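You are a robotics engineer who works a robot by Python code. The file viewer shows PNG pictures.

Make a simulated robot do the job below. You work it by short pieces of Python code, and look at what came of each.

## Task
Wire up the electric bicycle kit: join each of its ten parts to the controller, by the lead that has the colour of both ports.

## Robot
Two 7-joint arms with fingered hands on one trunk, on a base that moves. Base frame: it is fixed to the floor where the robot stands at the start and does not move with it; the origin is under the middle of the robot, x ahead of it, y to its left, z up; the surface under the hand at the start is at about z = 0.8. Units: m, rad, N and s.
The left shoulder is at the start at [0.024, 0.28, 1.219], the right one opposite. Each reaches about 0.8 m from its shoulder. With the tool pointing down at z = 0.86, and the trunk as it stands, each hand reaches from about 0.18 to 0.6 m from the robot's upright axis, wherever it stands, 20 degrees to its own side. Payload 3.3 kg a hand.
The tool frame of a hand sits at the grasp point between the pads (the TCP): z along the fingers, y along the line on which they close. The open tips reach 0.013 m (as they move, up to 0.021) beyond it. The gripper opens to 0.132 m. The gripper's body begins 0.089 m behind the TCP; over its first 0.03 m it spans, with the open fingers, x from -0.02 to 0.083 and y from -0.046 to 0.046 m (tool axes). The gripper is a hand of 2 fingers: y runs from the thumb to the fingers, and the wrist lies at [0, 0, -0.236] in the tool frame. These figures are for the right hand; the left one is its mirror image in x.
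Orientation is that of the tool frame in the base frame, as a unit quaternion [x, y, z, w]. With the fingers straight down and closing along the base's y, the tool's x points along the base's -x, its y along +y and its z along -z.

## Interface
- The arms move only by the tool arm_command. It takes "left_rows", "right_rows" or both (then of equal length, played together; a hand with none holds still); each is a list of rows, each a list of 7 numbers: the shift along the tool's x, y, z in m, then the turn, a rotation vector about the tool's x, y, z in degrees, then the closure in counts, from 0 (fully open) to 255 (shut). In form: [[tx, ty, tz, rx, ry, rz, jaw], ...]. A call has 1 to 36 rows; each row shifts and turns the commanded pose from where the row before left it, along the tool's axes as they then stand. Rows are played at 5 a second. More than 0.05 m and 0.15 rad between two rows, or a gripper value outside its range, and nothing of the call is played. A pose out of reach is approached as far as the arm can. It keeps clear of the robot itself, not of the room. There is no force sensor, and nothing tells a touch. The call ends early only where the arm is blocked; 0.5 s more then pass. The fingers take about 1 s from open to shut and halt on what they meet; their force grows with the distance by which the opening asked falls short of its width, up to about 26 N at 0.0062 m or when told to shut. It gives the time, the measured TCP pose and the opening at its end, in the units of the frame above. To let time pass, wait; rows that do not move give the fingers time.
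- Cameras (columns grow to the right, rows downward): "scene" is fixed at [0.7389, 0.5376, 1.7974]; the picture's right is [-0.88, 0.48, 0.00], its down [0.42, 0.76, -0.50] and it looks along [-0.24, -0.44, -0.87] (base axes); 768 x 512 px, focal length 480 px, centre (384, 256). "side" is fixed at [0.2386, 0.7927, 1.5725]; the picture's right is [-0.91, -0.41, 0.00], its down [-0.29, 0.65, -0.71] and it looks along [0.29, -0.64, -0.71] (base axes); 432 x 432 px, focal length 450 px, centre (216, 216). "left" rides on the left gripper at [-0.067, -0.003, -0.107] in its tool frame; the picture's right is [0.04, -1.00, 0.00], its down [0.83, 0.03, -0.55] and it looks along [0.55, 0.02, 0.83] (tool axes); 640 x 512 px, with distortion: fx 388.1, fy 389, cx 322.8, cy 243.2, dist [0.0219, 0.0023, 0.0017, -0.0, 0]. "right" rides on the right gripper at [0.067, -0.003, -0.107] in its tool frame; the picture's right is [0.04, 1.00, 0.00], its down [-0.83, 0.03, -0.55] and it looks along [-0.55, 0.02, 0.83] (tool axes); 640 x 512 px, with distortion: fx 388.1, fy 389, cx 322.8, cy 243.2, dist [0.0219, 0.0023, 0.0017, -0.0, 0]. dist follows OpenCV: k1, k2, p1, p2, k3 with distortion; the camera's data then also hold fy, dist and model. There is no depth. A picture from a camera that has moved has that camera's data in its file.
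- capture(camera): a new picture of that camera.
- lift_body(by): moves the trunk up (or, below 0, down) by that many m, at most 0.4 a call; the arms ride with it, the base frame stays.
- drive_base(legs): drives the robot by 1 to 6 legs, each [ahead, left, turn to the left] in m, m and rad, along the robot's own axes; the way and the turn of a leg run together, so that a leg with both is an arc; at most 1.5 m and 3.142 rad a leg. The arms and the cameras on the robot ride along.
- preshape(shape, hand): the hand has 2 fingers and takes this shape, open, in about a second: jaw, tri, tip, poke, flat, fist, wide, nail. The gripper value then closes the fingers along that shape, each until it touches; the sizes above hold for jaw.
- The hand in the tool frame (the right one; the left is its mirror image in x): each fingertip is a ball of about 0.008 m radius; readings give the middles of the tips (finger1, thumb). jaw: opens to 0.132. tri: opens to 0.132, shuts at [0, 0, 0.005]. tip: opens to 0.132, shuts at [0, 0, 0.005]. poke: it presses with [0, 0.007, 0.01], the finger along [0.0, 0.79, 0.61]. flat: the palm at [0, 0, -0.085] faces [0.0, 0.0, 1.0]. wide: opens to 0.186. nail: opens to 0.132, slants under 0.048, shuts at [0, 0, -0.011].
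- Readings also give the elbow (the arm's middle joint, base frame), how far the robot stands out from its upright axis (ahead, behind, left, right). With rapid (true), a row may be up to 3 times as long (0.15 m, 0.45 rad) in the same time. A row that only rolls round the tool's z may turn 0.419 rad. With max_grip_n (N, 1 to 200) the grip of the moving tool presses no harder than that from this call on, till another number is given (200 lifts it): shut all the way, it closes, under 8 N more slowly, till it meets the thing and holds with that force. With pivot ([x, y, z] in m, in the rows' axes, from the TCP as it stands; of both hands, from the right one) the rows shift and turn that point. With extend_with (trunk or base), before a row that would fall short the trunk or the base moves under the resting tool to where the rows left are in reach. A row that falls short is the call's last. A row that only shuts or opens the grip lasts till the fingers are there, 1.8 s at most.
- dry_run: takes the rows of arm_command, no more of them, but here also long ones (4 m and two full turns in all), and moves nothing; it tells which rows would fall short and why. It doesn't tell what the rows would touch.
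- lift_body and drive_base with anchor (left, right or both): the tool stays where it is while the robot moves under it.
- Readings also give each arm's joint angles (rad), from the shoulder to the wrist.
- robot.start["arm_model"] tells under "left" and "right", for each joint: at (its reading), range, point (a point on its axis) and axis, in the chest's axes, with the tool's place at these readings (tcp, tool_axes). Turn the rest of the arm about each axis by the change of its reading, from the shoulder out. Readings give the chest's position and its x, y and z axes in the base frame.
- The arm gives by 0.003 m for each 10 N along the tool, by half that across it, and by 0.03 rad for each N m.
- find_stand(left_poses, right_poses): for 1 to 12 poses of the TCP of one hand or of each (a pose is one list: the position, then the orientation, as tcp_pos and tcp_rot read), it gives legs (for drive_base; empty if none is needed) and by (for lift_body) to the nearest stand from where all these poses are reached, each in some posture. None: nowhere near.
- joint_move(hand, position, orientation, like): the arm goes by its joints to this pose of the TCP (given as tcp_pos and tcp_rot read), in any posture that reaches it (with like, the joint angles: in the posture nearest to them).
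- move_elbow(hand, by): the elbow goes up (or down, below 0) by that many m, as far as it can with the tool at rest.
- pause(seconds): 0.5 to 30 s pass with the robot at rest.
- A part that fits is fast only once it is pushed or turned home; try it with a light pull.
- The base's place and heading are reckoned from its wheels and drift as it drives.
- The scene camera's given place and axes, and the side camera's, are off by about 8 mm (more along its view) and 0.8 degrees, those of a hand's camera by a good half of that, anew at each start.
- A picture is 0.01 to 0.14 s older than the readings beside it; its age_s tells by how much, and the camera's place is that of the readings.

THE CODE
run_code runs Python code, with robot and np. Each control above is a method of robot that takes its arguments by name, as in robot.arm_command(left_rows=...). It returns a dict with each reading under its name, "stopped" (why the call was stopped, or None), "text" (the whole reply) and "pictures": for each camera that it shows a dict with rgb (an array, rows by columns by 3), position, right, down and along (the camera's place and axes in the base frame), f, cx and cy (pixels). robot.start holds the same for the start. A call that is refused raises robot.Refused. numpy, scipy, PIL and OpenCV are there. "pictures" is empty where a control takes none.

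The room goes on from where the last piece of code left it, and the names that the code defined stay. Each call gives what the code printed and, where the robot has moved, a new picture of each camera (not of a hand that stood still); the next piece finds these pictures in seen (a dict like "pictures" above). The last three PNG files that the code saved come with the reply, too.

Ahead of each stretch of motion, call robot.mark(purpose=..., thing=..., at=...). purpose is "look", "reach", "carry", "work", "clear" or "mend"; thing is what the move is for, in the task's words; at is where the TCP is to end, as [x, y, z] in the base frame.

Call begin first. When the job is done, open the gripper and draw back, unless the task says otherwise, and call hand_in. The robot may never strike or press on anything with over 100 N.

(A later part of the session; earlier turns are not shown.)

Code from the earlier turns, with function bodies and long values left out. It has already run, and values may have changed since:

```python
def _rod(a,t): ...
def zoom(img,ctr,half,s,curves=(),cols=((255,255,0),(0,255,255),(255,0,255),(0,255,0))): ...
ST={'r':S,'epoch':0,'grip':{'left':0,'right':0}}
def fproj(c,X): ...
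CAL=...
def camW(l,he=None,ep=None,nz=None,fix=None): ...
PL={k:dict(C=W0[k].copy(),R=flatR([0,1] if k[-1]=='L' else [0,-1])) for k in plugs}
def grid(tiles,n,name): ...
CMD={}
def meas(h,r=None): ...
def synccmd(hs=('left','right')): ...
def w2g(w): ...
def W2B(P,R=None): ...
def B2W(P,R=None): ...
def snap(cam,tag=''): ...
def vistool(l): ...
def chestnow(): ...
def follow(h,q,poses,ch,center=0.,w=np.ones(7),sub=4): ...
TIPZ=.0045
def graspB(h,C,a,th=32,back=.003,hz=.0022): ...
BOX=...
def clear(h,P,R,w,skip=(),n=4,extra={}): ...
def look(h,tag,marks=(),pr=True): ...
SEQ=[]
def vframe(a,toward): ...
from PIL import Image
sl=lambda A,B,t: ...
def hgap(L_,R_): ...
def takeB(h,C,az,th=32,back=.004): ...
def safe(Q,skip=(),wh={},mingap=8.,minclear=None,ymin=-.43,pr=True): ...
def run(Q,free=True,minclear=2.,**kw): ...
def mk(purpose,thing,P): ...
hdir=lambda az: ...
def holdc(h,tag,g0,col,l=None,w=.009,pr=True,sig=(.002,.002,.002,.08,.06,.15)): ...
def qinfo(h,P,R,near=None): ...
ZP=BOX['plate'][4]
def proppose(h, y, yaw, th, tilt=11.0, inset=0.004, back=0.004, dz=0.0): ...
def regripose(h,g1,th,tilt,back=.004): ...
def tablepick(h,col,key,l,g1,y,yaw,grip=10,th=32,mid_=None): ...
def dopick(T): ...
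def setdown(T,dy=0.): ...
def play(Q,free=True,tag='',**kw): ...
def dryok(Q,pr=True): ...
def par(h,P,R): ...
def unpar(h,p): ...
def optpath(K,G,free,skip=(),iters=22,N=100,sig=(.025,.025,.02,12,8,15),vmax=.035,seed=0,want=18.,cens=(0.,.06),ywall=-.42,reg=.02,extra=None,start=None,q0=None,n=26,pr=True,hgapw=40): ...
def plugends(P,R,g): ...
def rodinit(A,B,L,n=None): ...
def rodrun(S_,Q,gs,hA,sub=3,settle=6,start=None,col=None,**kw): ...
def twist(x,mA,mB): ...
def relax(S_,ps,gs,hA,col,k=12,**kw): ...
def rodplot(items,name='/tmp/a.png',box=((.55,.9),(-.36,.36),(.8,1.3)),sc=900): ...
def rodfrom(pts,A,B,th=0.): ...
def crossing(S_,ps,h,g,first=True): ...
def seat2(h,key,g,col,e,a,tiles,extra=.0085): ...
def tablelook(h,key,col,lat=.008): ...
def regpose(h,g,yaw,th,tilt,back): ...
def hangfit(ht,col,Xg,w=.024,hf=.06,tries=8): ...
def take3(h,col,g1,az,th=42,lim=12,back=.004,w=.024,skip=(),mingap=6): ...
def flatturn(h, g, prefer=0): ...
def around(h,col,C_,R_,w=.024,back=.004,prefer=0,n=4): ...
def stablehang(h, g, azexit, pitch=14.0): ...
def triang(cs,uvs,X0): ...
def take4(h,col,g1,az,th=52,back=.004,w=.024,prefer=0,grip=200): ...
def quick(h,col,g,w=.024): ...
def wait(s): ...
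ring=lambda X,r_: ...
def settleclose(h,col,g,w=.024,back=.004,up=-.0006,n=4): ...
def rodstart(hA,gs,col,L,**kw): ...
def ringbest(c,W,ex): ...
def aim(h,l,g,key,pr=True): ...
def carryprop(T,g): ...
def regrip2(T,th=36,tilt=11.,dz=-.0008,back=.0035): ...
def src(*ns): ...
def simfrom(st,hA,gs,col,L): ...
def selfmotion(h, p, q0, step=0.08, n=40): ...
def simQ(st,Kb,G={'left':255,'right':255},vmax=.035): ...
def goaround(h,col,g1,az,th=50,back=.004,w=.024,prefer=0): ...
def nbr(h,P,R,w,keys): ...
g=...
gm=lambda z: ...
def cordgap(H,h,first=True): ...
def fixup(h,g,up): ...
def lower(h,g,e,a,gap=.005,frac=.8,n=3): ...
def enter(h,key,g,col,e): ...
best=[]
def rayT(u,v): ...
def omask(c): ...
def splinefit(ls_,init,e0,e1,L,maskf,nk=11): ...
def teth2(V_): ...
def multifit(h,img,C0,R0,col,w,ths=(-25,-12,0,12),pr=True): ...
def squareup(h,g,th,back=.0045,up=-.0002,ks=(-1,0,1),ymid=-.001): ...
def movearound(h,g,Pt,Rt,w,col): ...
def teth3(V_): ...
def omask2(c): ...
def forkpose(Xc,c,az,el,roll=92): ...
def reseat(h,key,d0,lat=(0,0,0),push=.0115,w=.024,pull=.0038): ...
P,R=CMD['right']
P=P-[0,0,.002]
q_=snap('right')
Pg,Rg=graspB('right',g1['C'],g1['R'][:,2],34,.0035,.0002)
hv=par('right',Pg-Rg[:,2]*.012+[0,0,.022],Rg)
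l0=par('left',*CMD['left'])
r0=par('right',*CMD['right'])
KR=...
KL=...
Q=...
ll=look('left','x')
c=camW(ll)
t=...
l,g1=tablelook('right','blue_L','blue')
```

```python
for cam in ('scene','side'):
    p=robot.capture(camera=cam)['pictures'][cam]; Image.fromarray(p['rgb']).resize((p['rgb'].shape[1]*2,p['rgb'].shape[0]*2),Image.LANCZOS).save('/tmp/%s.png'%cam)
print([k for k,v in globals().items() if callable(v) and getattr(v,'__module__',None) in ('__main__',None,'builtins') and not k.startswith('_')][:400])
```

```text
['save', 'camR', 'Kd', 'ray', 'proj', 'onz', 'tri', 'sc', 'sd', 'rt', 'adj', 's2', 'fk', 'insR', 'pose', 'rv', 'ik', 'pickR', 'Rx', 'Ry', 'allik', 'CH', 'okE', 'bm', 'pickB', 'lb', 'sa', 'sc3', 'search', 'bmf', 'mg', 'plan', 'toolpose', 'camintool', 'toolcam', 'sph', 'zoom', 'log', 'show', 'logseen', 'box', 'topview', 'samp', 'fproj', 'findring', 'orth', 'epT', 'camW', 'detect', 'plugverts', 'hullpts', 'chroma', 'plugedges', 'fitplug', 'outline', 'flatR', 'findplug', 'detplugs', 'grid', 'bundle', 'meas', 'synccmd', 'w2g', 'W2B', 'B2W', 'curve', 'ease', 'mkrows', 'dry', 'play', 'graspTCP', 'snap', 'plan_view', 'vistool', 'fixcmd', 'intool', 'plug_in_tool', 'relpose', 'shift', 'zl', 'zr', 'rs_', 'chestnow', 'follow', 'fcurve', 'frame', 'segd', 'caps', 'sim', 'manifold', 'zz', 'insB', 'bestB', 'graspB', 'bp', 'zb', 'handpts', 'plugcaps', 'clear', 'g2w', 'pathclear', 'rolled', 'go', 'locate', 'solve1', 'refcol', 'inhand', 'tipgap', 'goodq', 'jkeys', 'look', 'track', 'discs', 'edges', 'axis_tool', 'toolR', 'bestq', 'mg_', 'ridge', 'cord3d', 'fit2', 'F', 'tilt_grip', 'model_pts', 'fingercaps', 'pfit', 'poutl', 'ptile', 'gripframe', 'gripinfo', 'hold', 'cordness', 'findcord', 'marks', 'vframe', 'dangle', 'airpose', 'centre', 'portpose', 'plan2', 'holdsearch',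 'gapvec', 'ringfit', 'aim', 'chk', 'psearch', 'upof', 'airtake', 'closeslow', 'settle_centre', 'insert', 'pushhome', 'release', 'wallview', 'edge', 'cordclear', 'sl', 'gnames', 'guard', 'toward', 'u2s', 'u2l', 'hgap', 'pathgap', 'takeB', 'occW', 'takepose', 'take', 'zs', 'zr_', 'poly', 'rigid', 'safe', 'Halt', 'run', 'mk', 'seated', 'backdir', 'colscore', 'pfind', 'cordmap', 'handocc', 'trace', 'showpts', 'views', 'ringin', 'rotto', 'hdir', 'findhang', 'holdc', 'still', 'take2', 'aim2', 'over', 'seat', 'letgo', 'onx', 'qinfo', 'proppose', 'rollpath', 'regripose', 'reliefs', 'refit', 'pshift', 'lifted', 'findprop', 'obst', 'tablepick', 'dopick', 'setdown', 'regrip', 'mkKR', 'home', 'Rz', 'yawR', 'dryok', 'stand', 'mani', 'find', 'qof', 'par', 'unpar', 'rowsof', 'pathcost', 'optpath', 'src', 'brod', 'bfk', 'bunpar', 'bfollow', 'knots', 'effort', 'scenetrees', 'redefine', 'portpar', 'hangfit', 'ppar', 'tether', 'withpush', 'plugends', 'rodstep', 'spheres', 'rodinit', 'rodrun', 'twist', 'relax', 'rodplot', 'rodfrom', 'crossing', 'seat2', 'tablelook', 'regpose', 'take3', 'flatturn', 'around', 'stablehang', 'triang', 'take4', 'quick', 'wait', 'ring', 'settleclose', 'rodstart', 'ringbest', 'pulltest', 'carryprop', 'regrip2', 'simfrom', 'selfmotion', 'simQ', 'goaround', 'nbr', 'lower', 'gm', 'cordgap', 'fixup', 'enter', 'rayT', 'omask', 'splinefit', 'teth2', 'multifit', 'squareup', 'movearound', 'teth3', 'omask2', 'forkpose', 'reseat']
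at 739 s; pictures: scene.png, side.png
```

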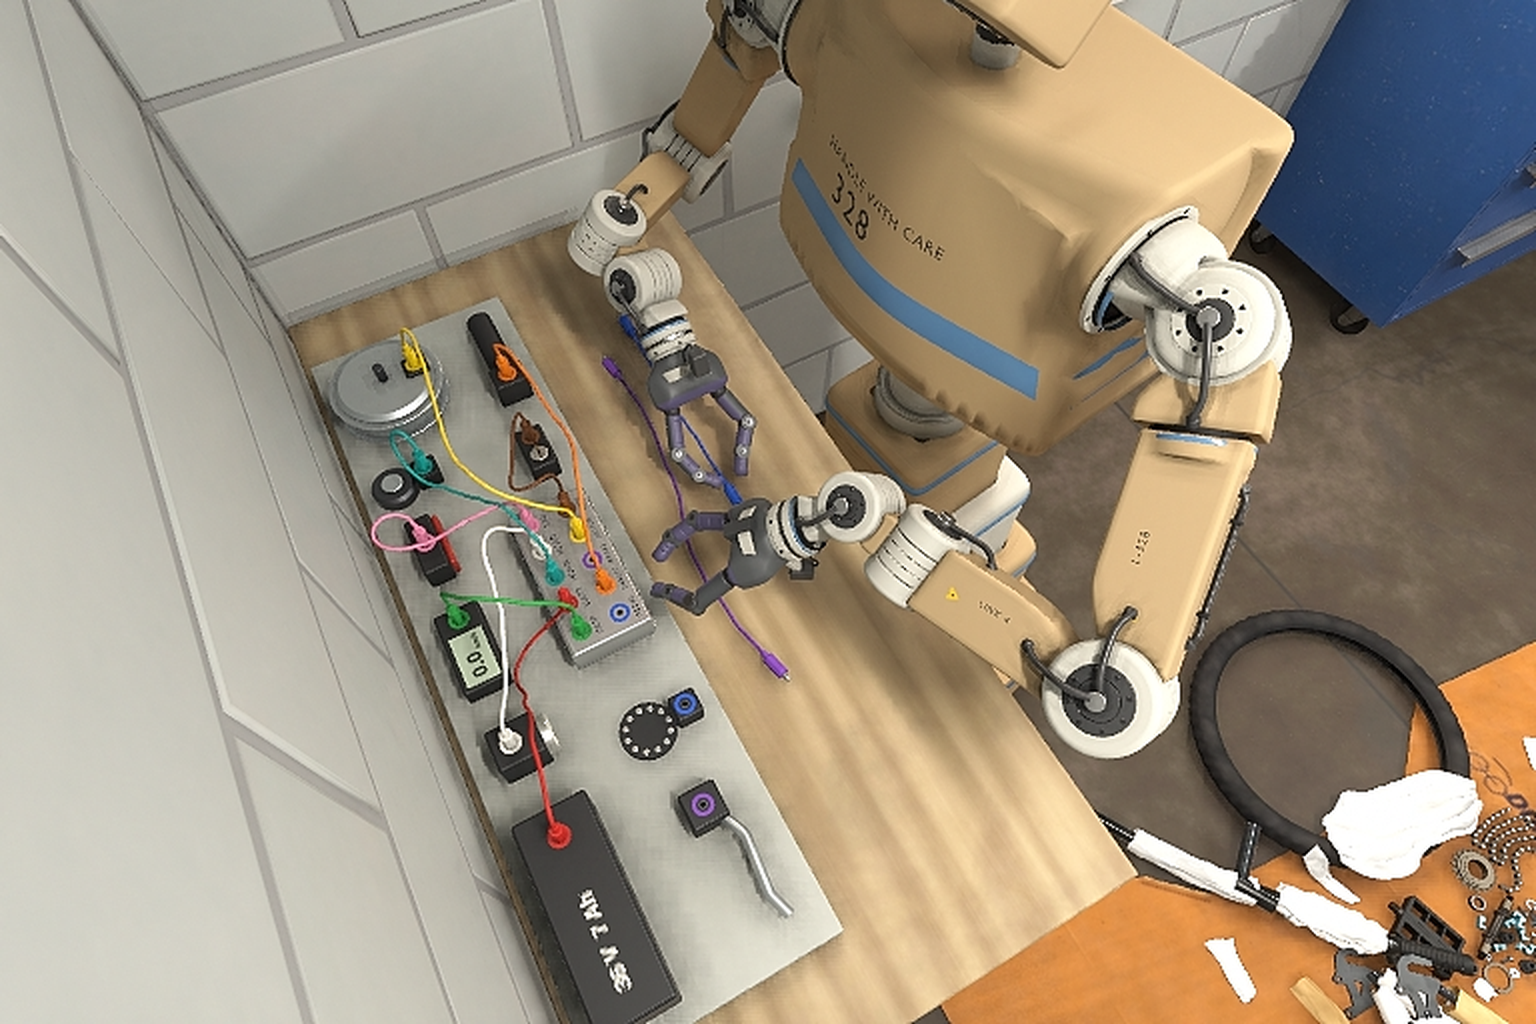

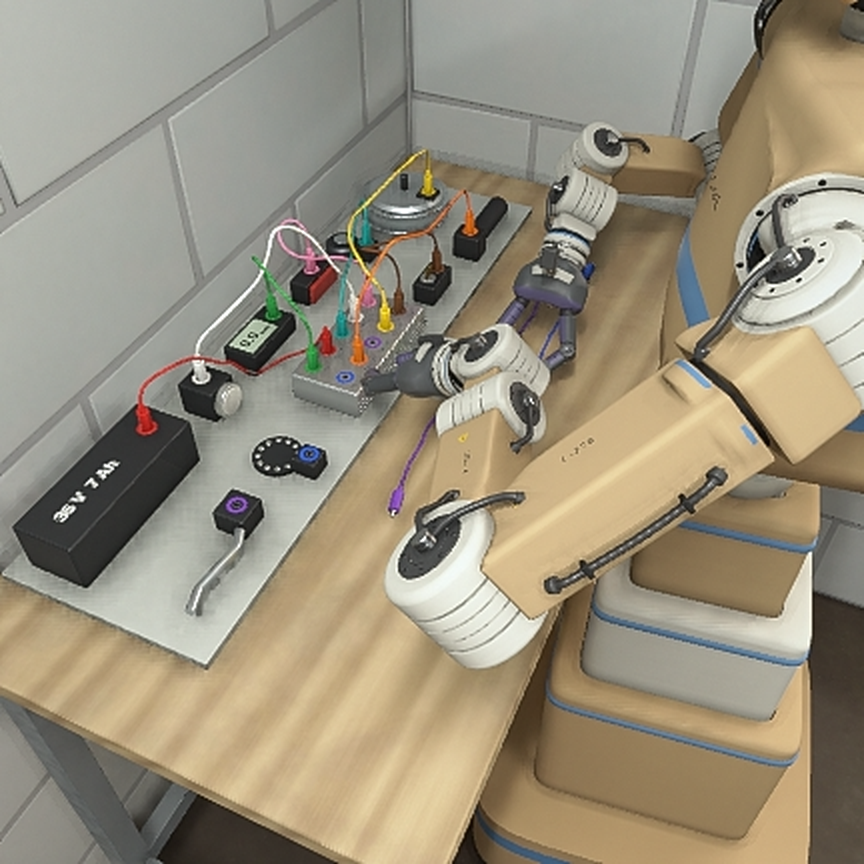

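```python
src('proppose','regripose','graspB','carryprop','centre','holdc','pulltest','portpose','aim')
print(np.round(par('left',*CMD['left']),3),np.round(par('right',*CMD['right']),3)); print({k:np.round(v['C'],4) for k,v in PL.items() if not v.get('gone')}); print(BOX)
```

```text
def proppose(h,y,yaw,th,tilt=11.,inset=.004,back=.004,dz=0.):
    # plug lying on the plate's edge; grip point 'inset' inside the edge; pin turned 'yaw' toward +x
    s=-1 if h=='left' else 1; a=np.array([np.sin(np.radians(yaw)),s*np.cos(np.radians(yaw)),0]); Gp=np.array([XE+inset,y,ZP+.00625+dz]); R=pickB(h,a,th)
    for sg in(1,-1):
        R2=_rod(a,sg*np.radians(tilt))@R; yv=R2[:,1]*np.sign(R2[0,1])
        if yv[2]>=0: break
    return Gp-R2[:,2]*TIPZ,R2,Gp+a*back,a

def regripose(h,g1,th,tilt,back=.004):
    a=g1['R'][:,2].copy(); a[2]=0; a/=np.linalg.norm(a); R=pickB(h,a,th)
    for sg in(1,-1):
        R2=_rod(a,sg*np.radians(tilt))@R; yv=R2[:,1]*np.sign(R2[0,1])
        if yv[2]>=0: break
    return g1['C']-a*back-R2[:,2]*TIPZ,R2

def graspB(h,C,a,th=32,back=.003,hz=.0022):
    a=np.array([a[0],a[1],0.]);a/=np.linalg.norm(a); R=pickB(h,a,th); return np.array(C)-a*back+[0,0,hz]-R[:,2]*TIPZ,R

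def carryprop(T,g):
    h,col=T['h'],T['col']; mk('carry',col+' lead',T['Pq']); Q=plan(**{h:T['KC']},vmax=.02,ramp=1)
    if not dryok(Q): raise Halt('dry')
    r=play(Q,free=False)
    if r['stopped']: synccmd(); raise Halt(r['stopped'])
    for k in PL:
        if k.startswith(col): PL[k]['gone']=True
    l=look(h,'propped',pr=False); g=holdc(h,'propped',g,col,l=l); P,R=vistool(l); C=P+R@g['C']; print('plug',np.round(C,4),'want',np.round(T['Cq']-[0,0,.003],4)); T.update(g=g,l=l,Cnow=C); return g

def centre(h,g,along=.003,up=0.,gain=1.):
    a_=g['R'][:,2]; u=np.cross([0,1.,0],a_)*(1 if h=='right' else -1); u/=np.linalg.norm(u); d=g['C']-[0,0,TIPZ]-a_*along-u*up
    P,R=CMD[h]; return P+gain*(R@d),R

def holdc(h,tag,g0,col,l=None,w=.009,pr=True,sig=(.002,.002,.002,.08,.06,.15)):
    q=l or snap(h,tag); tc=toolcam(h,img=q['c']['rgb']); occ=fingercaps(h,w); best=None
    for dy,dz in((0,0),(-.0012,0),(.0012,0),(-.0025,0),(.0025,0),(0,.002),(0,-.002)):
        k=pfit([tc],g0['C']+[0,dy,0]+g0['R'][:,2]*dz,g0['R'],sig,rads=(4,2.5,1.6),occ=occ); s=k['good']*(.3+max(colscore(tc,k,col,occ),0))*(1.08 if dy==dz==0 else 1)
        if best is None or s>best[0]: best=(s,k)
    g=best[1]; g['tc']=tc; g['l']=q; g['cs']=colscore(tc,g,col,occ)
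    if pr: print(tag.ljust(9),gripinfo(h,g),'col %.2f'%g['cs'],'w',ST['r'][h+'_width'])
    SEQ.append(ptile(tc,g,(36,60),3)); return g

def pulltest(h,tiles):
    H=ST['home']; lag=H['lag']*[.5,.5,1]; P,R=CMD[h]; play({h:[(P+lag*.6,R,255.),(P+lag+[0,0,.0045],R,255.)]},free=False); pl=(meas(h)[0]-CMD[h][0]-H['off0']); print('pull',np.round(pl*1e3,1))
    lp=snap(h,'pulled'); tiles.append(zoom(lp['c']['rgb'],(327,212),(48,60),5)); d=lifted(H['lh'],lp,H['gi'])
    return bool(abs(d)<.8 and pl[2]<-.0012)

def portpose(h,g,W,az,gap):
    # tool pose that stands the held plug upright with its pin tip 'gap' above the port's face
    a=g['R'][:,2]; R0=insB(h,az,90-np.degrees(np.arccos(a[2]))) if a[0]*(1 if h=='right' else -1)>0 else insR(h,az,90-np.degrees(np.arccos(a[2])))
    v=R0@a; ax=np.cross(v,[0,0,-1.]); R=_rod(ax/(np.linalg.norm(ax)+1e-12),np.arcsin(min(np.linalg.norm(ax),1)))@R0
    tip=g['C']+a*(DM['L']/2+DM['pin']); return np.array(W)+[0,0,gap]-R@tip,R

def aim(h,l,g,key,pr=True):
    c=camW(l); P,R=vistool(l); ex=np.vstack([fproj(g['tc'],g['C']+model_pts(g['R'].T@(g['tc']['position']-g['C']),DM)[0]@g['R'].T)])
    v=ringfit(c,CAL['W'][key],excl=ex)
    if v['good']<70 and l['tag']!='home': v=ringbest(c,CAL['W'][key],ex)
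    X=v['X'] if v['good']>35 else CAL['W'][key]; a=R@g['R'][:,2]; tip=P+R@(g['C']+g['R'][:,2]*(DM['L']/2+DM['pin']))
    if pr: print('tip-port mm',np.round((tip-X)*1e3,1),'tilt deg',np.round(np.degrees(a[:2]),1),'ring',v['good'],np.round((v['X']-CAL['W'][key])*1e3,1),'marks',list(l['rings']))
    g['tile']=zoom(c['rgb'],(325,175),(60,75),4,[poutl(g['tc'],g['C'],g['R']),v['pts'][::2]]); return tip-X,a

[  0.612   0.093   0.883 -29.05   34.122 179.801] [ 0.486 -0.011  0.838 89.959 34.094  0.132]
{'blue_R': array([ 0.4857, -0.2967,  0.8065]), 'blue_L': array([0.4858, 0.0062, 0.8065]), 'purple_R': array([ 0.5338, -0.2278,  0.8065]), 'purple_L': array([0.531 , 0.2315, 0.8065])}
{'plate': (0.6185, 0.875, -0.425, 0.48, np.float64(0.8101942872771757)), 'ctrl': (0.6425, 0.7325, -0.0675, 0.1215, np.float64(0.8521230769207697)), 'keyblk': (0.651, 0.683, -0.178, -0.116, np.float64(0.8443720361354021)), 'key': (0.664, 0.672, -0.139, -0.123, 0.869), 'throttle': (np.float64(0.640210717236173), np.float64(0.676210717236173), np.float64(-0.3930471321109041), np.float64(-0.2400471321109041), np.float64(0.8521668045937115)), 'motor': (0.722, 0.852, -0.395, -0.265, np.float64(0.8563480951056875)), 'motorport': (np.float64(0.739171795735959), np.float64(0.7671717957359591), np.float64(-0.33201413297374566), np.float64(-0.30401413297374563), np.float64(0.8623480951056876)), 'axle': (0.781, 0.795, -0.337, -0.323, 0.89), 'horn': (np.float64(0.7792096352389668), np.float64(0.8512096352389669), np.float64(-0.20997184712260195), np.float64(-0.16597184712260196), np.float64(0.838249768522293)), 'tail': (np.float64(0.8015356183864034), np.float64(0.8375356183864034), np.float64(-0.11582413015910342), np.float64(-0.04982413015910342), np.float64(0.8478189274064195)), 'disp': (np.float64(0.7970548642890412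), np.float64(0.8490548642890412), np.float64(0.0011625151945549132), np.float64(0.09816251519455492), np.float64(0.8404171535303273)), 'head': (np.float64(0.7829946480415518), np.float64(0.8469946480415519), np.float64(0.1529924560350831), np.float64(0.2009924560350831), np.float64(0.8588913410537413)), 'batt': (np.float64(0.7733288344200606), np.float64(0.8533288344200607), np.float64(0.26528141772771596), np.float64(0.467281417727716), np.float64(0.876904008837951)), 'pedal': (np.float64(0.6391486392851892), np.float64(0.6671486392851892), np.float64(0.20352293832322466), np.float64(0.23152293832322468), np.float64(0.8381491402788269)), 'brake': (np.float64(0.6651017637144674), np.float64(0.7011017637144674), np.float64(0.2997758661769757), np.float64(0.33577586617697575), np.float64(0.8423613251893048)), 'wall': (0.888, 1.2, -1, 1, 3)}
at 739 s; pictures: none, as the robot has not moved
```

```python
l,g1=tablelook('right','blue_L','blue'); print(np.round(g1['C'],4),np.round(g1['R'][:,2],3),g1['good'])
for yaw in (44,48):
    P,R,C,a=proppose('right',.17,yaw,34,tilt=0,inset=.0045-.00005*yaw,dz=.003); print(yaw,clear('right',P,R,.019,skip=('plate','table','purple_L','blue_L'),n=2),qinfo('right',P,R)[:2])
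    for th,tilt in ((46,14),(50,14),(54,14)):
        gg=dict(C=C-[0,0,.003],R=vframe(a,[0,0,1.])); Pt,Rt=regripose('right',gg,th,tilt,.004); print('   ',th,clear('right',Pt-[0,0,.0008],Rt,.018,skip=('table','purple_L','blue_L'),n=3),qinfo('right',Pt,Rt)[:2])
```

```text
blue C [0.4863 0.0032 0.8052] axis [-0.01  1.    0.01] 112/139 col 1.00
[0.4863 0.0032 0.8052] [-0.009  1.     0.005] 112
44 [(5.5, 'ctrl', 'flink'), (28.2, 'pedal', 'tnail')] ([0.6, 0.0, -1.3, 1.5, 0.2, -0.8, 2.2], 0.43)
    46 [(0.7, 'plate', 'fnail'), (10.9, 'ctrl', 'flink'), (28.3, 'pedal', 'tnail')] ([0.7, -0.1, -1.4, 1.4, 0.1, -1.2, 2.2], 0.28)
    50 [(0.4, 'plate', 'fnail'), (10.8, 'ctrl', 'flink'), (28.6, 'pedal', 'tnail')] ([0.7, -0.2, -1.3, 1.3, 0.0, -1.2, 2.2], 0.24)
    54 [(0.2, 'plate', 'fnail'), (10.9, 'ctrl', 'flink'), (29.0, 'pedal', 'tnail')] ([0.7, -0.2, -1.2, 1.3, -0.0, -1.3, 2.2], 0.18)
48 [(7.8, 'ctrl', 'flink'), (26.9, 'pedal', 'tnail')] ([0.6, -0.0, -1.4, 1.4, 0.3, -0.9, 2.2], 0.4)
    46 [(0.7, 'plate', 'fnail'), (12.9, 'ctrl', 'flink'), (27.3, 'pedal', 'tnail')] ([0.7, -0.2, -1.5, 1.3, 0.2, -1.2, 2.2], 0.25)
    50 [(0.4, 'plate', 'fnail'), (13.1, 'ctrl', 'flink'), (27.6, 'pedal', 'tnail')] ([0.7, -0.2, -1.4, 1.3, 0.1, -1.3, 2.2], 0.21)
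    54 [(0.2, 'plate', 'fnail'), (13.0, 'ctrl', 'flink'), (27.9, 'pedal', 'tnail')] ([0.7, -0.2, -1.3, 1.2, 0.0, -1.3, 2.2], 0.16)
at 739 s; pictures: a.png
```

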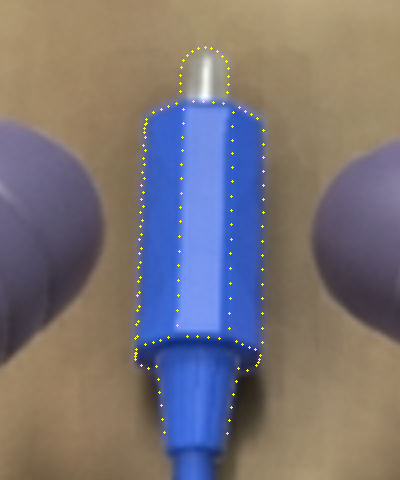

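```python
for th in (40,44,48,52):
    o=[]
    for az in (-10,0,10,20,30):
        P,R=takeB('right',CAL['W']['c_blue']+[0,0,.013],az,th,.003)
        o.append((az,nbr('right',P,R,.0105,['c_orange','c_green'])[0],nbr('right',P,R,.02,['c_orange','c_green'])[0],(qinfo('right',*W2B(P,R)) or [0,0])[1]))
    print(th,o)
for y,yaw in ((.17,38),(.17,42),(.165,44),(.175,40),(.18,36)):
    P,R,C,a=proppose('right',y,yaw,34,tilt=0,inset=.0045-.00005*yaw,dz=.003); print(y,yaw,clear('right',P,R,.019,skip=('plate','table','purple_L','blue_L'),n=2),np.round(C+a*.023,3))
    for th,tilt in ((46,14),(50,14),(50,11)):
        gg=dict(C=C-[0,0,.003],R=vframe(a,[0,0,1.])); Pt,Rt=regripose('right',gg,th,tilt,.004); qi=qinfo('right',Pt,Rt); print('   ',th,tilt,clear('right',Pt-[0,0,.0008],Rt,.018,skip=('table','purple_L','blue_L'),n=2),qi)
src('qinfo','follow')
```

```text
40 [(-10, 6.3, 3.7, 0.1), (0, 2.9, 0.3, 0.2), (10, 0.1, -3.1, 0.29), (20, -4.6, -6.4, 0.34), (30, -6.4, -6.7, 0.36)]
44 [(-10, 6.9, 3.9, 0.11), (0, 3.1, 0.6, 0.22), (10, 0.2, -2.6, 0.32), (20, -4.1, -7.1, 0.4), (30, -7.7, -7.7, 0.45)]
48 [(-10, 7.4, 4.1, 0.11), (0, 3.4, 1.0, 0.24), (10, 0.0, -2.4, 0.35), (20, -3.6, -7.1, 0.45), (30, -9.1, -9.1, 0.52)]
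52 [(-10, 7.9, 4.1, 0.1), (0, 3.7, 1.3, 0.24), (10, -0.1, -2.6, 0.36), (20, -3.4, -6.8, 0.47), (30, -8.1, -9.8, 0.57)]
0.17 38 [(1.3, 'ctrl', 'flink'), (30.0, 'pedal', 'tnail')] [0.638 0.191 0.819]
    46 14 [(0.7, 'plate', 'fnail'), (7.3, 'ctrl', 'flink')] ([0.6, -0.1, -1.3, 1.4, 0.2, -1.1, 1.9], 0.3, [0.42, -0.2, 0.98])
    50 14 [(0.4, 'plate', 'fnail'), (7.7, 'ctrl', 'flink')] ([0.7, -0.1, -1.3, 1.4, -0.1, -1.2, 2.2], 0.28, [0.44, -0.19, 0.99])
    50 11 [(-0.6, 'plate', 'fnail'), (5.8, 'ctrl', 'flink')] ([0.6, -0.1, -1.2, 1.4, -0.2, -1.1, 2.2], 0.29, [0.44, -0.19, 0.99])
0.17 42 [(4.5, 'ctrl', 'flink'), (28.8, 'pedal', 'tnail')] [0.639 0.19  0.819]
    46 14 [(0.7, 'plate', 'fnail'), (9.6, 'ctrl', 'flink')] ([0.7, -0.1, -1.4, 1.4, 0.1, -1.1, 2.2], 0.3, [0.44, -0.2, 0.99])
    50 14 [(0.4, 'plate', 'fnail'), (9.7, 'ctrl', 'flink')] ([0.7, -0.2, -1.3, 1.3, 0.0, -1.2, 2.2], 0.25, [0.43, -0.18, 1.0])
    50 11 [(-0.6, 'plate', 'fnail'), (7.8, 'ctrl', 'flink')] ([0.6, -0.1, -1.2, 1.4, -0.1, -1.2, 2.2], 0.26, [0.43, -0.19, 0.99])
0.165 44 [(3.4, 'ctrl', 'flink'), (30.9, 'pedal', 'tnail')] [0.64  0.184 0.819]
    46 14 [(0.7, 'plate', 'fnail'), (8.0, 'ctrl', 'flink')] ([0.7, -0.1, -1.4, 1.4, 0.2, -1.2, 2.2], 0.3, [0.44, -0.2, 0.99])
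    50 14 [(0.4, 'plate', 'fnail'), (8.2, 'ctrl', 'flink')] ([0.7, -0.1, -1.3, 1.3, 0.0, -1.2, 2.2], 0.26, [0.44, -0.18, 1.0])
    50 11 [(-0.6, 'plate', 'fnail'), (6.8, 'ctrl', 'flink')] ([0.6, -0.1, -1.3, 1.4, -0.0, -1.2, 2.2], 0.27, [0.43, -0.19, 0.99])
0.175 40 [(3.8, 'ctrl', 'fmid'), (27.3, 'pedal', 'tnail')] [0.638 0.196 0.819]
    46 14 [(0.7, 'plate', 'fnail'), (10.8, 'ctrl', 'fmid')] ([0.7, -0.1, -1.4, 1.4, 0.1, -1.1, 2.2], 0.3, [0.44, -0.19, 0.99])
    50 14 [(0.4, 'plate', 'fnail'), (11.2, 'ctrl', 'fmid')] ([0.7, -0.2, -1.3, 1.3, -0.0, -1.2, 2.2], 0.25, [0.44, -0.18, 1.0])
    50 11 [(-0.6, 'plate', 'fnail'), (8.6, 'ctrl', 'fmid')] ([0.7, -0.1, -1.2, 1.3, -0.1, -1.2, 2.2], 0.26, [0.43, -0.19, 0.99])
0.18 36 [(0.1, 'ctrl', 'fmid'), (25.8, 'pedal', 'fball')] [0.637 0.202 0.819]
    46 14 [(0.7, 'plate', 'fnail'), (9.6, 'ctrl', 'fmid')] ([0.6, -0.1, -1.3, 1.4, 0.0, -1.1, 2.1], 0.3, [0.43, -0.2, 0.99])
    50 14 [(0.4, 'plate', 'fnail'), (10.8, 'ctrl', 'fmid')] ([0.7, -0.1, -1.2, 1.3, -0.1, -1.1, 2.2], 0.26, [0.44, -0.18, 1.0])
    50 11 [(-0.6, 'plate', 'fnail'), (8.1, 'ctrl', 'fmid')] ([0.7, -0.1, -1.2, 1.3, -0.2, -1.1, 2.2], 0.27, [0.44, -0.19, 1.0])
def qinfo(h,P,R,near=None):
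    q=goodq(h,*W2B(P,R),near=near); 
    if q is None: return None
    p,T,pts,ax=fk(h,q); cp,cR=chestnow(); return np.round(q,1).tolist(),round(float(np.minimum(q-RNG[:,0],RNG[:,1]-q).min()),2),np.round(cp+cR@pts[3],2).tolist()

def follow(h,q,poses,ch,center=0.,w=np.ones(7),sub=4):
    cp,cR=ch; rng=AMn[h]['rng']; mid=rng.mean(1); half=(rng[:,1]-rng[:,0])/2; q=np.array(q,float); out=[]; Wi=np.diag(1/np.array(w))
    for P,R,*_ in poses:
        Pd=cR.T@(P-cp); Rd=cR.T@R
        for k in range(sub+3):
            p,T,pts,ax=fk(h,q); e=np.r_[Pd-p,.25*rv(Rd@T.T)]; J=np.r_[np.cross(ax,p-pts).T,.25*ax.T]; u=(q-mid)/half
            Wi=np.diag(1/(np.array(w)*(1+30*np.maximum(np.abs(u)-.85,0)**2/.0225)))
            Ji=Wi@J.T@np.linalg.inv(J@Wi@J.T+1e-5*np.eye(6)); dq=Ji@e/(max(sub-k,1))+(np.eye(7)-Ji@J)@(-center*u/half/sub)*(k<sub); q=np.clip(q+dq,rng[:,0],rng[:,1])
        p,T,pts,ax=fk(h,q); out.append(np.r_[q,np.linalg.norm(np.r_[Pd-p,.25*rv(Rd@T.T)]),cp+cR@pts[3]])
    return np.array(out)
at 739 s; pictures: none, as the robot has not moved
```

```python
T=tablepick('right','blue','blue_L',l,g1,0.172,42,th=34); print(T['ok'],len(T['Q1']['right']))
Q,Kb=optpath({'left':np.array([[.585,.17,.905,-36,36,180],[.54,.29,.905,-50,40,180]])},{'left':w2g(.024)},{'left':[0]},iters=8,vmax=.04)
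print(len(Q['left']),dryok(Q))
print(hgap(('left',*unpar('left',Kb['left'][-1]),.024),('right',T['Pq'],T['Rq'],.02)) if False else '')
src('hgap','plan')
```

```text
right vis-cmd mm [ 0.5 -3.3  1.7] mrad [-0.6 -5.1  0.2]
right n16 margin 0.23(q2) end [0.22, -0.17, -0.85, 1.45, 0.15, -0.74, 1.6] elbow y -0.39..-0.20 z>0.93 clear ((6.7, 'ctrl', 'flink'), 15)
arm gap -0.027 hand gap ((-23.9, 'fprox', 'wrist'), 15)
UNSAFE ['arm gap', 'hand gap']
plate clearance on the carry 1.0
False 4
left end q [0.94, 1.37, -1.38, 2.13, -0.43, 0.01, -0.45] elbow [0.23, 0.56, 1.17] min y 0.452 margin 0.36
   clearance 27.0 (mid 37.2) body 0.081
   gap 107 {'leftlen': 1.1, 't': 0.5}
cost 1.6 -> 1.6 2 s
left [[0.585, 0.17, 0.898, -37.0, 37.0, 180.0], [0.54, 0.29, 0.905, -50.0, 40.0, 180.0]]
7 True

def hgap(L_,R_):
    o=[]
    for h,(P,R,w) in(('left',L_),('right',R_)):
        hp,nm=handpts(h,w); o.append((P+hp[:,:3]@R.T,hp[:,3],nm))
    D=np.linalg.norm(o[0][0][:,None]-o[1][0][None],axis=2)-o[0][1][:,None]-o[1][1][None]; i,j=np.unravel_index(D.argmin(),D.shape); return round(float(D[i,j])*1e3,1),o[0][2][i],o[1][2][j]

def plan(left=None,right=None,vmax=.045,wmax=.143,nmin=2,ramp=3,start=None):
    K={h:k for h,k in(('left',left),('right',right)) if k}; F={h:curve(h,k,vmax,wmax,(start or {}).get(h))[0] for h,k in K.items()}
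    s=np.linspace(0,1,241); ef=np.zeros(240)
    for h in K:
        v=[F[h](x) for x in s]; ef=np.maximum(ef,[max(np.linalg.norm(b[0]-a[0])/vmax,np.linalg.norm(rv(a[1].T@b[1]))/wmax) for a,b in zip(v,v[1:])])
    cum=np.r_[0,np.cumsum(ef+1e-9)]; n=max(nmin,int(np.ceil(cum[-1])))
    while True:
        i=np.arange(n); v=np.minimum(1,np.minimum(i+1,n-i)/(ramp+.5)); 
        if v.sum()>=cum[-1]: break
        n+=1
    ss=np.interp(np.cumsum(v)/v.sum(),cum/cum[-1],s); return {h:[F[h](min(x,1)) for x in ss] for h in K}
at 739 s; pictures: scene, side
```

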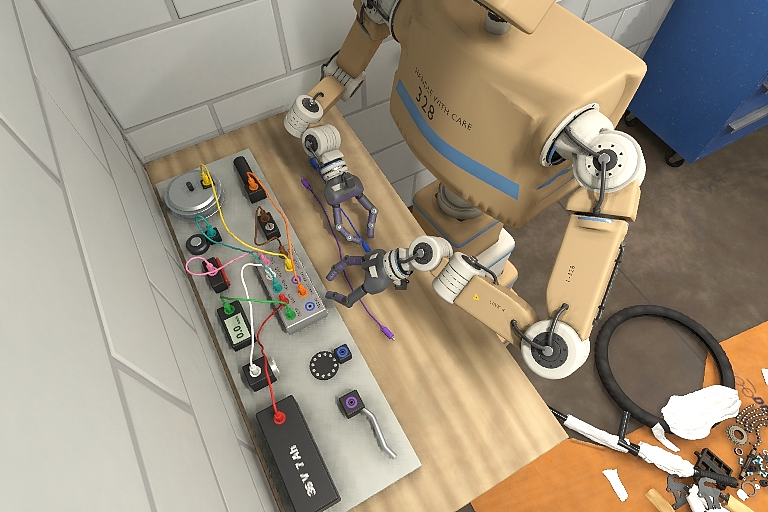

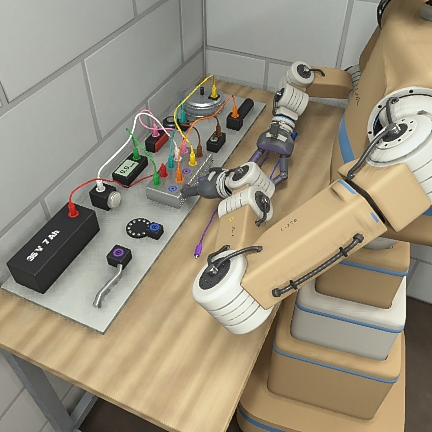

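```python
r_=T['Q1']['right']; P,R=CMD['right']; T['Q1']={'left':Q['left'],'right':[(P,R,w2g(.0175))]*(len(Q['left'])-len(r_))+r_}
print(hgap(('left',*unpar('left',Kb['left'][-1]),.024)[1:],(T['Pq'],T['Rq'],.02)))
dopick(T)
```

```text
(98.4, 'fnail', 'tmid')
left meas-cmd mm [ 0.6 -1.7  0.7] mrad [-1.6 -1.6 -0.2] w 0.0234 q [1.03, 1.37, -1.48, 2.15, -0.41, -0.0, -0.45]
right meas-cmd mm [-3.6  3.7  2.6] mrad [10.  11.7  5.5] w 0.018 q [0.1, 0.43, -0.43, 1.89, -1.15, -0.3, 2.0]
right meas-cmd mm [-1.   3.   3.8] mrad [14.4  9.8  6.1] w 0.0071 q [0.1, 0.43, -0.43, 1.88, -1.16, -0.29, 2.0]
ball z 0.8092 -> 0.8095 [[-0.0007, 0.0128, 0.0061], [-0.0002, -0.014, 0.006]]
right meas-cmd mm [-1.5  2.9  2.1] mrad [ 0.5 -0.6  0.2] w 0.0086 q [0.3, -0.1, -0.98, 1.48, 0.17, -0.77, 1.75]
at        up -2.9 side -2.0 along 4.3 theta 33.5 yaw 1.9 roll -2.5 (54/99) col 0.93 w 0.0086
shut      up -3.9 side -0.2 along 5.2 theta 31.8 yaw 1.4 roll -4.7 (38/73) col 1.00 w 0.0086
propped   up -4.1 side -0.9 along 1.6 theta 34.2 yaw 1.5 roll 2.5 (80/102) col 0.97 w 0.0086
plug [0.6192 0.1764 0.8179] want [0.6236 0.175  0.8164]
at 746 s; pictures: scene, right, left, side, a.png
```

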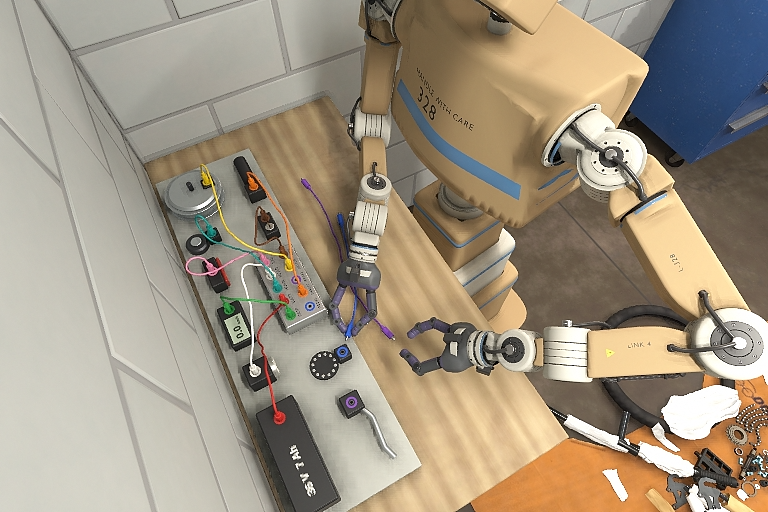

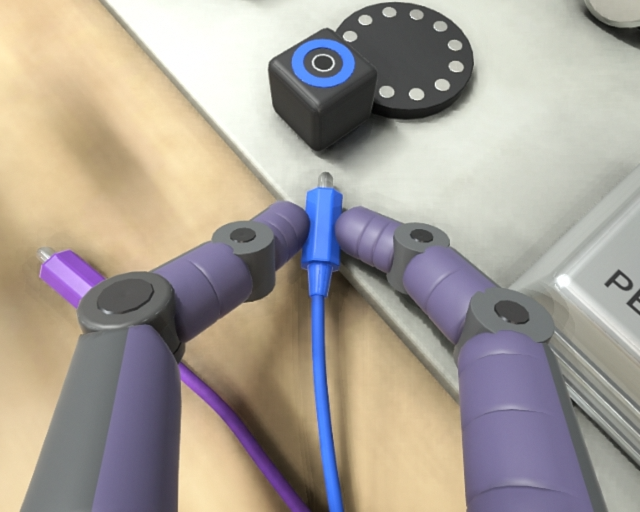

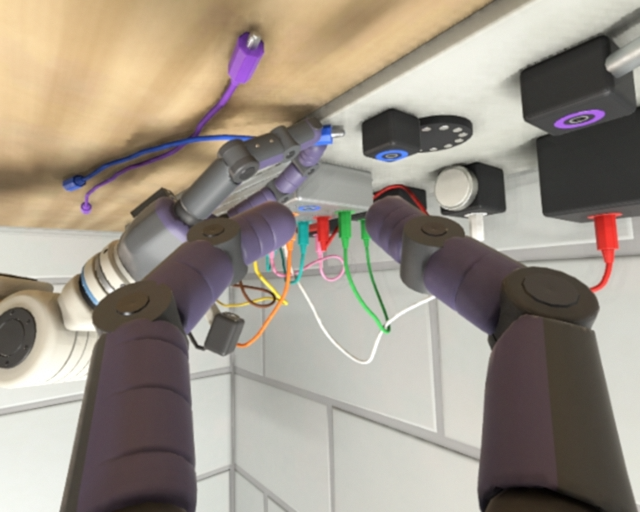

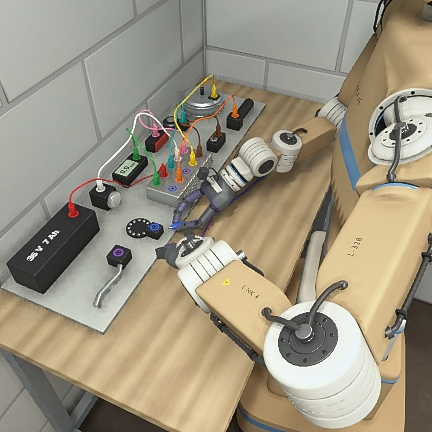

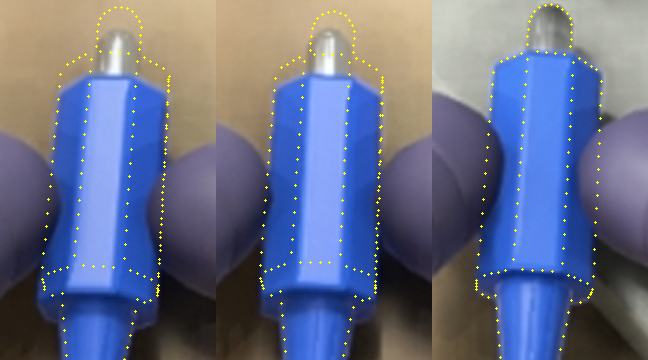

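```python
want=T['Cq']-[0,0,.003]; d=want-T['Cnow']; Pm,Rm=meas('right'); c=clear('right',*B2W(Pm+d,Rm),.019,skip=('plate','table'),n=2); print(c)
if c[0][0]>1.5:
    g2=setdown(T); print(np.round(g2['C'],4),np.round(g2['R'][:,2],3),g2['good']); grid(SEQ,1,'/tmp/a.png')
```

```text
[(2.4, 'ctrl', 'flink'), (24.7, 'pedal', 'tnail')]
move [ 4.3 -1.5 -1.4] [(2.4, 'ctrl', 'flink'), (24.7, 'pedal', 'tnail')]
right meas-cmd mm [-0.8  5.6  1.5] mrad [ 1.5 -3.1  4.7] w 0.0187 q [0.3, -0.1, -0.96, 1.46, 0.15, -0.75, 1.76]
blue C [0.6211 0.1778 0.8179] axis [0.71 0.71 0.03] 83/121 col 1.00
[0.6211 0.1778 0.8179] [0.708 0.706 0.026] 83
at 748 s; pictures: scene, right, side, a.png
```

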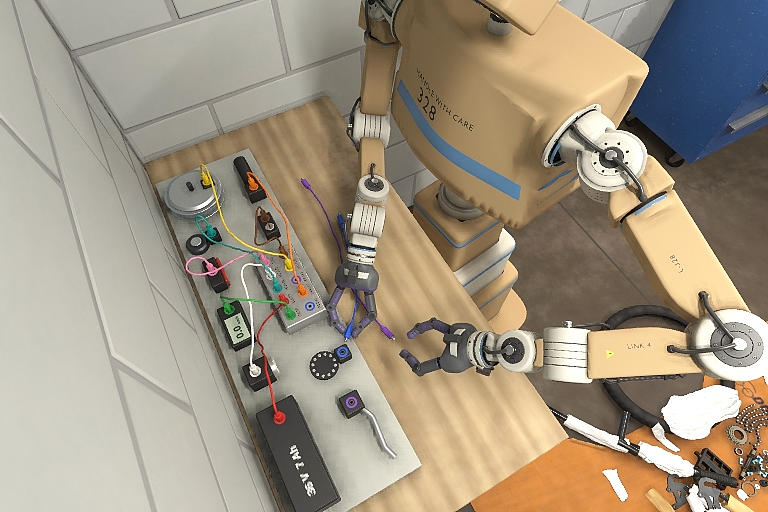

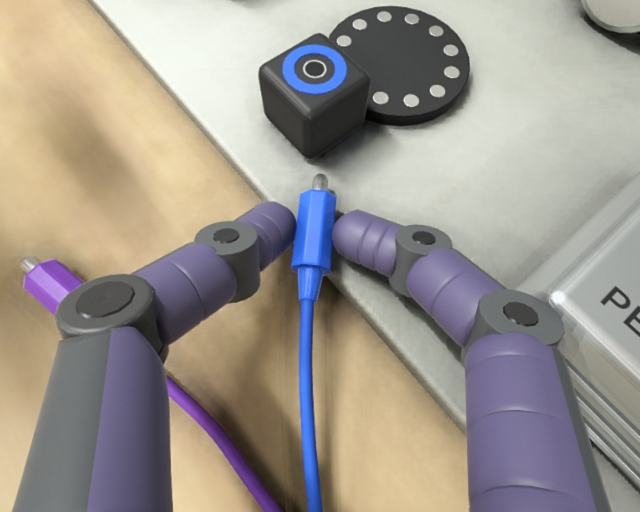

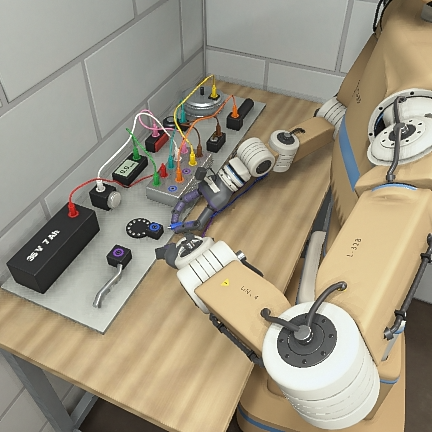

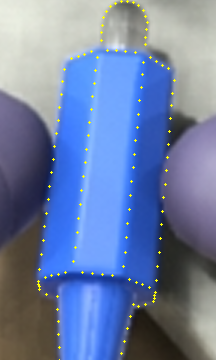

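```python
g2=T['g2']; gg=dict(g2); gg['C']=g2['C'].copy(); gg['C'][2]=ZP+.0064
print('vis',np.round(vistool(T['l2'])[0]-meas('right')[0],4))
for th in (44,46,48):
    Pt,Rt=W2B(*regripose('right',gg,th,14,.004)); Pt=Pt-[0,0,.0008]; P,R=CMD['right']; m=3
    Qr={'right':[(P+(Pt-P)*u,sl(R,Rt,u),w2g(.019)) for u in np.arange(1,m+1)/m]}
    o=follow('right',ST['r']['right_joint angles'],Qr['right'],chestnow()); print(th,dryok(Qr),np.round(o[-1],2).tolist(),clear('right',*B2W(Pt,Rt),.018,skip=('table',),n=3))
```

```text
vis [-0.0007 -0.0006  0.0019]
44 True [0.46, -0.23, -1.26, 1.3, 0.57, -1.04, 1.59, 0.0, 0.38, -0.17, 0.97] [(1.0, 'plate', 'fnail'), (16.1, 'ctrl', 'flink'), (27.7, 'pedal', 'tnail')]
46 True [0.48, -0.24, -1.26, 1.29, 0.55, -1.08, 1.61, 0.0, 0.39, -0.16, 0.98] [(0.8, 'plate', 'fnail'), (16.1, 'ctrl', 'flink'), (27.8, 'pedal', 'tnail')]
48 True [0.5, -0.26, -1.25, 1.27, 0.53, -1.13, 1.63, 0.0, 0.39, -0.16, 0.98] [(0.7, 'plate', 'fnail'), (16.1, 'ctrl', 'flink'), (28.0, 'pedal', 'tnail')]
at 748 s; pictures: scene, side
```

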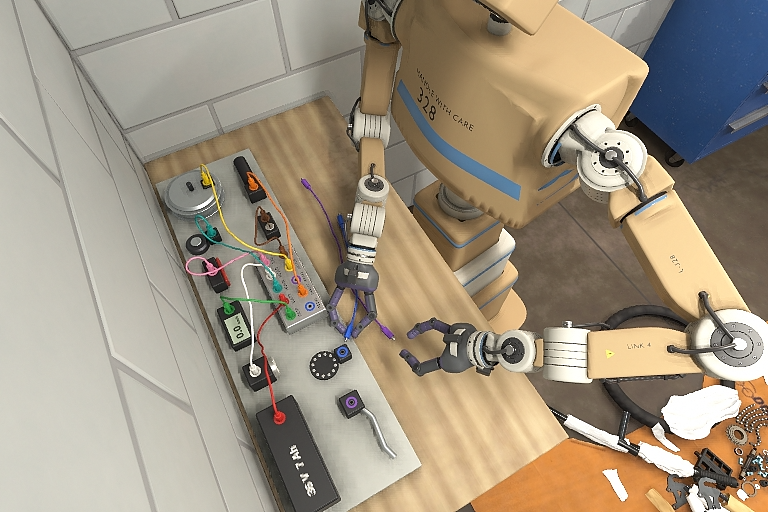

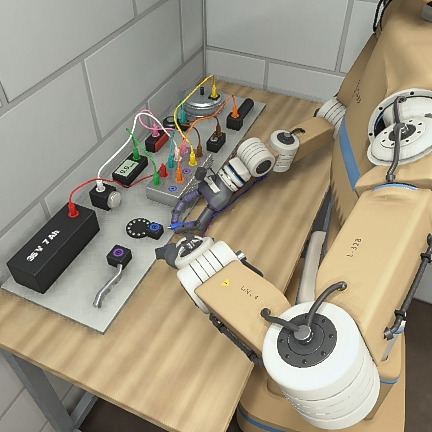

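```python
a=T['g2']['R'][:,2]; T['g2']['R']=_rod(np.array([0,0,1.]),np.radians(2))@T['g2']['R']
gR=regrip2(T,th=44,tilt=14,back=.004); grid(SEQ,3,'/tmp/a.png')
```

```text
right vis-cmd mm [-1.5  5.   3.4] mrad [ 0.3 -4.3  6.1]
[(1.0, 'plate', 'fnail'), (14.8, 'ctrl', 'flink')]
right meas-cmd mm [-0.7  2.2  1.3] mrad [ 7.5 -4.7  1.8] w 0.0197 q [0.62, -0.12, -1.42, 1.37, 0.31, -1.11, 2.0]
around    up -2.4 side 2.7 along 4.5 theta 48.6 yaw -2.8 roll 16.8 (62/110) col 1.00 w 0.0197
right meas-cmd mm [0.4 4.  3.8] mrad [10.9 -8.   3.2] w 0.0194 q [0.62, -0.12, -1.41, 1.37, 0.3, -1.1, 2.0]
around    up 0.7 side -1.3 along 3.9 theta 46.0 yaw -2.3 roll 6.3 (67/120) col 1.00 w 0.0194
right meas-cmd mm [-0.   1.5  3.3] mrad [ 8.4 -7.1  2.5] w 0.0178 q [0.62, -0.12, -1.4, 1.37, 0.3, -1.1, 2.0]
shut      up 0.2 side 1.1 along 4.1 theta 45.2 yaw -3.0 roll 10.1 (48/83) col 1.00 w 0.0178
at 751 s; pictures: scene, right, side, a.png
```

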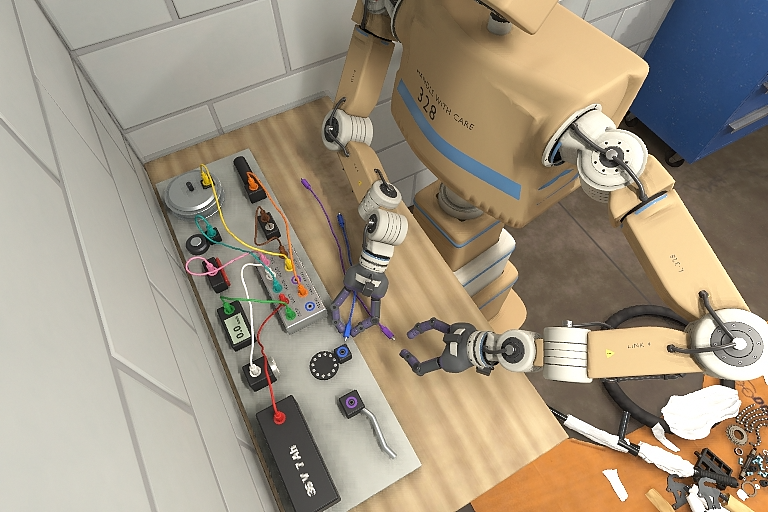

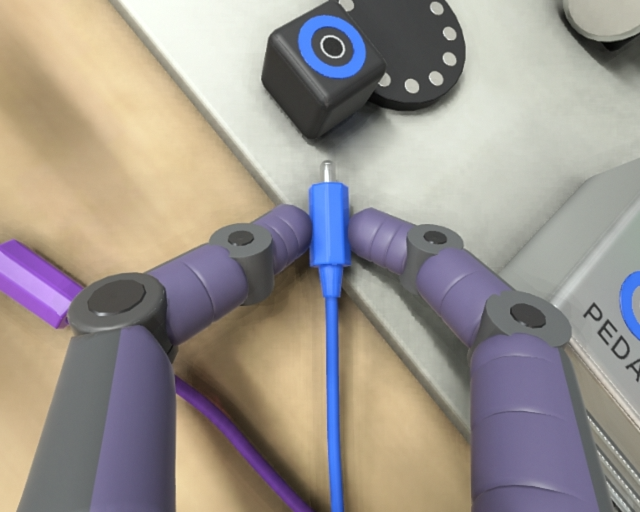

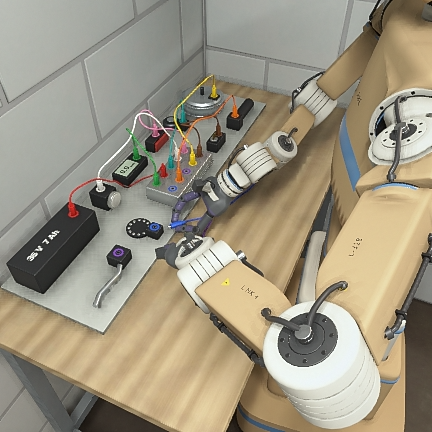

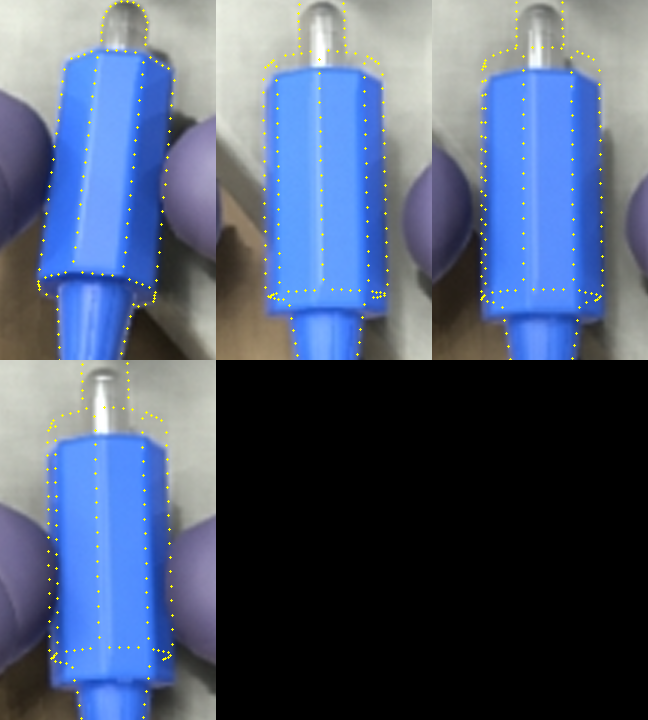

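```python
l=look('right','chk',pr=False); r=robot.capture(camera='right'); print(r['right_width'],r['right_fingertips'],np.round(meas('right')[0]-CMD['right'][0],4)); SEQ.clear()
best=None
for dz in (-.004,-.002,0):
    for du in (-.002,0,.002):
        g0=dict(gR,C=gR['C']+gR['R'][:,2]*dz+gR['R'][:,0]*du); g=holdc('right','chk',g0,'blue',l=l,w=r['right_width'],pr=False)
        if best is None or g['good']>best['good']: best=g
SEQ.clear(); g=holdc('right','chk',best,'blue',l=l,w=r['right_width']); P,R=vistool(l); print(np.round(P+R@g['C'],4),np.round([P+R@np.array(f) for f in r['right_fingertips']],4))
grid(SEQ+[zoom(l['c']['rgb'],(330,230),(60,60),3)],2,'/tmp/a.png')
```

```text
Traceback (most recent call last):
  File "code471", line 2, in <module>
    l=look('right','chk',pr=False); r=robot.capture(camera='right'); print(r['right_width'],r['right_fingertips'],np.round(meas('right')[0]-CMD['right'][0],4)); SEQ.clear()
                                                                           ~^^^^^^^^^^^^^^^
KeyError: 'right_width'
at 751 s; pictures: none, as the robot has not moved
```

```python
print(list(r.keys())); r=ST['r']; SEQ.clear()
best=None
for dz in (-.004,-.002,0):
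    for du in (-.002,0,.002):
        g0=dict(gR,C=gR['C']+gR['R'][:,2]*dz+gR['R'][:,0]*du); g=holdc('right','chk',g0,'blue',l=l,w=.016,pr=False)
        if best is None or g['good']>best['good']: best=g
SEQ.clear(); g=holdc('right','chk',best,'blue',l=l,w=.016); P,R=vistool(l); print(np.round(P+R@g['C'],4),np.round([P+R@np.array(f) for f in r['right_fingertips']],4),r['right_fingertips'])
Image.fromarray(np.hstack([SEQ[0],zoom(l['c']['rgb'],(330,230),(60,60),3)])).save('/tmp/a.png')
```

```text
['stopped', 'text', 'taken', 'pictures']
chk       up 0.6 side 1.3 along 1.0 theta 46.5 yaw -3.4 roll 9.9 (86/134) col 0.98 w 0.0178
[0.6225 0.1757 0.82  ] [[0.6297 0.1658 0.8231]
 [0.6111 0.183  0.8171]] [[-0.0003, 0.0137, 0.003], [-0.0001, -0.0123, 0.0027]]
at 751 s; pictures: a.png
```

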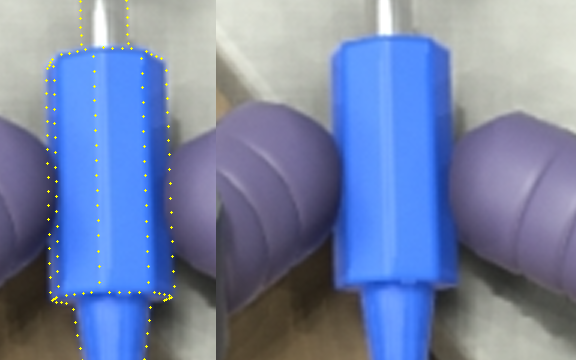

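```python
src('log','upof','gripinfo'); print(TIPZ)
ft=np.array(ST['r']['right_fingertips']).mean(0); d=g['C']-ft; a_=g['R'][:,2]; u=np.cross([0,1.,0],a_); u/=np.linalg.norm(u); print('along %.1f up %.1f'%(d@a_*1e3,d@u*1e3))
```

```text
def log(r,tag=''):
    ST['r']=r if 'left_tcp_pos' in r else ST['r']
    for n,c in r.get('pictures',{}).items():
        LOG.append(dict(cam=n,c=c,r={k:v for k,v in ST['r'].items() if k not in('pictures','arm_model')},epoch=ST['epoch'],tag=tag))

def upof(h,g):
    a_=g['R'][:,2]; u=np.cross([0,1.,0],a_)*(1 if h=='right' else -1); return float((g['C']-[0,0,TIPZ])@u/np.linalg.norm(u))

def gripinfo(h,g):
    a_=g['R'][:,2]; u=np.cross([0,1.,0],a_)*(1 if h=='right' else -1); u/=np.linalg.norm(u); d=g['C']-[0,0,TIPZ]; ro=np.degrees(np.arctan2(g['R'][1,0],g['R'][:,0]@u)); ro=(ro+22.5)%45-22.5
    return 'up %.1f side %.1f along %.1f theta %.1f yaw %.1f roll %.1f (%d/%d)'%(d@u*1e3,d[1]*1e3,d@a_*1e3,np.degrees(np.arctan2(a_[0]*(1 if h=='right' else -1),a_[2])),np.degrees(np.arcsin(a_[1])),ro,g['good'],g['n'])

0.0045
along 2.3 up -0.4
at 751 s; pictures: none, as the robot has not moved
```

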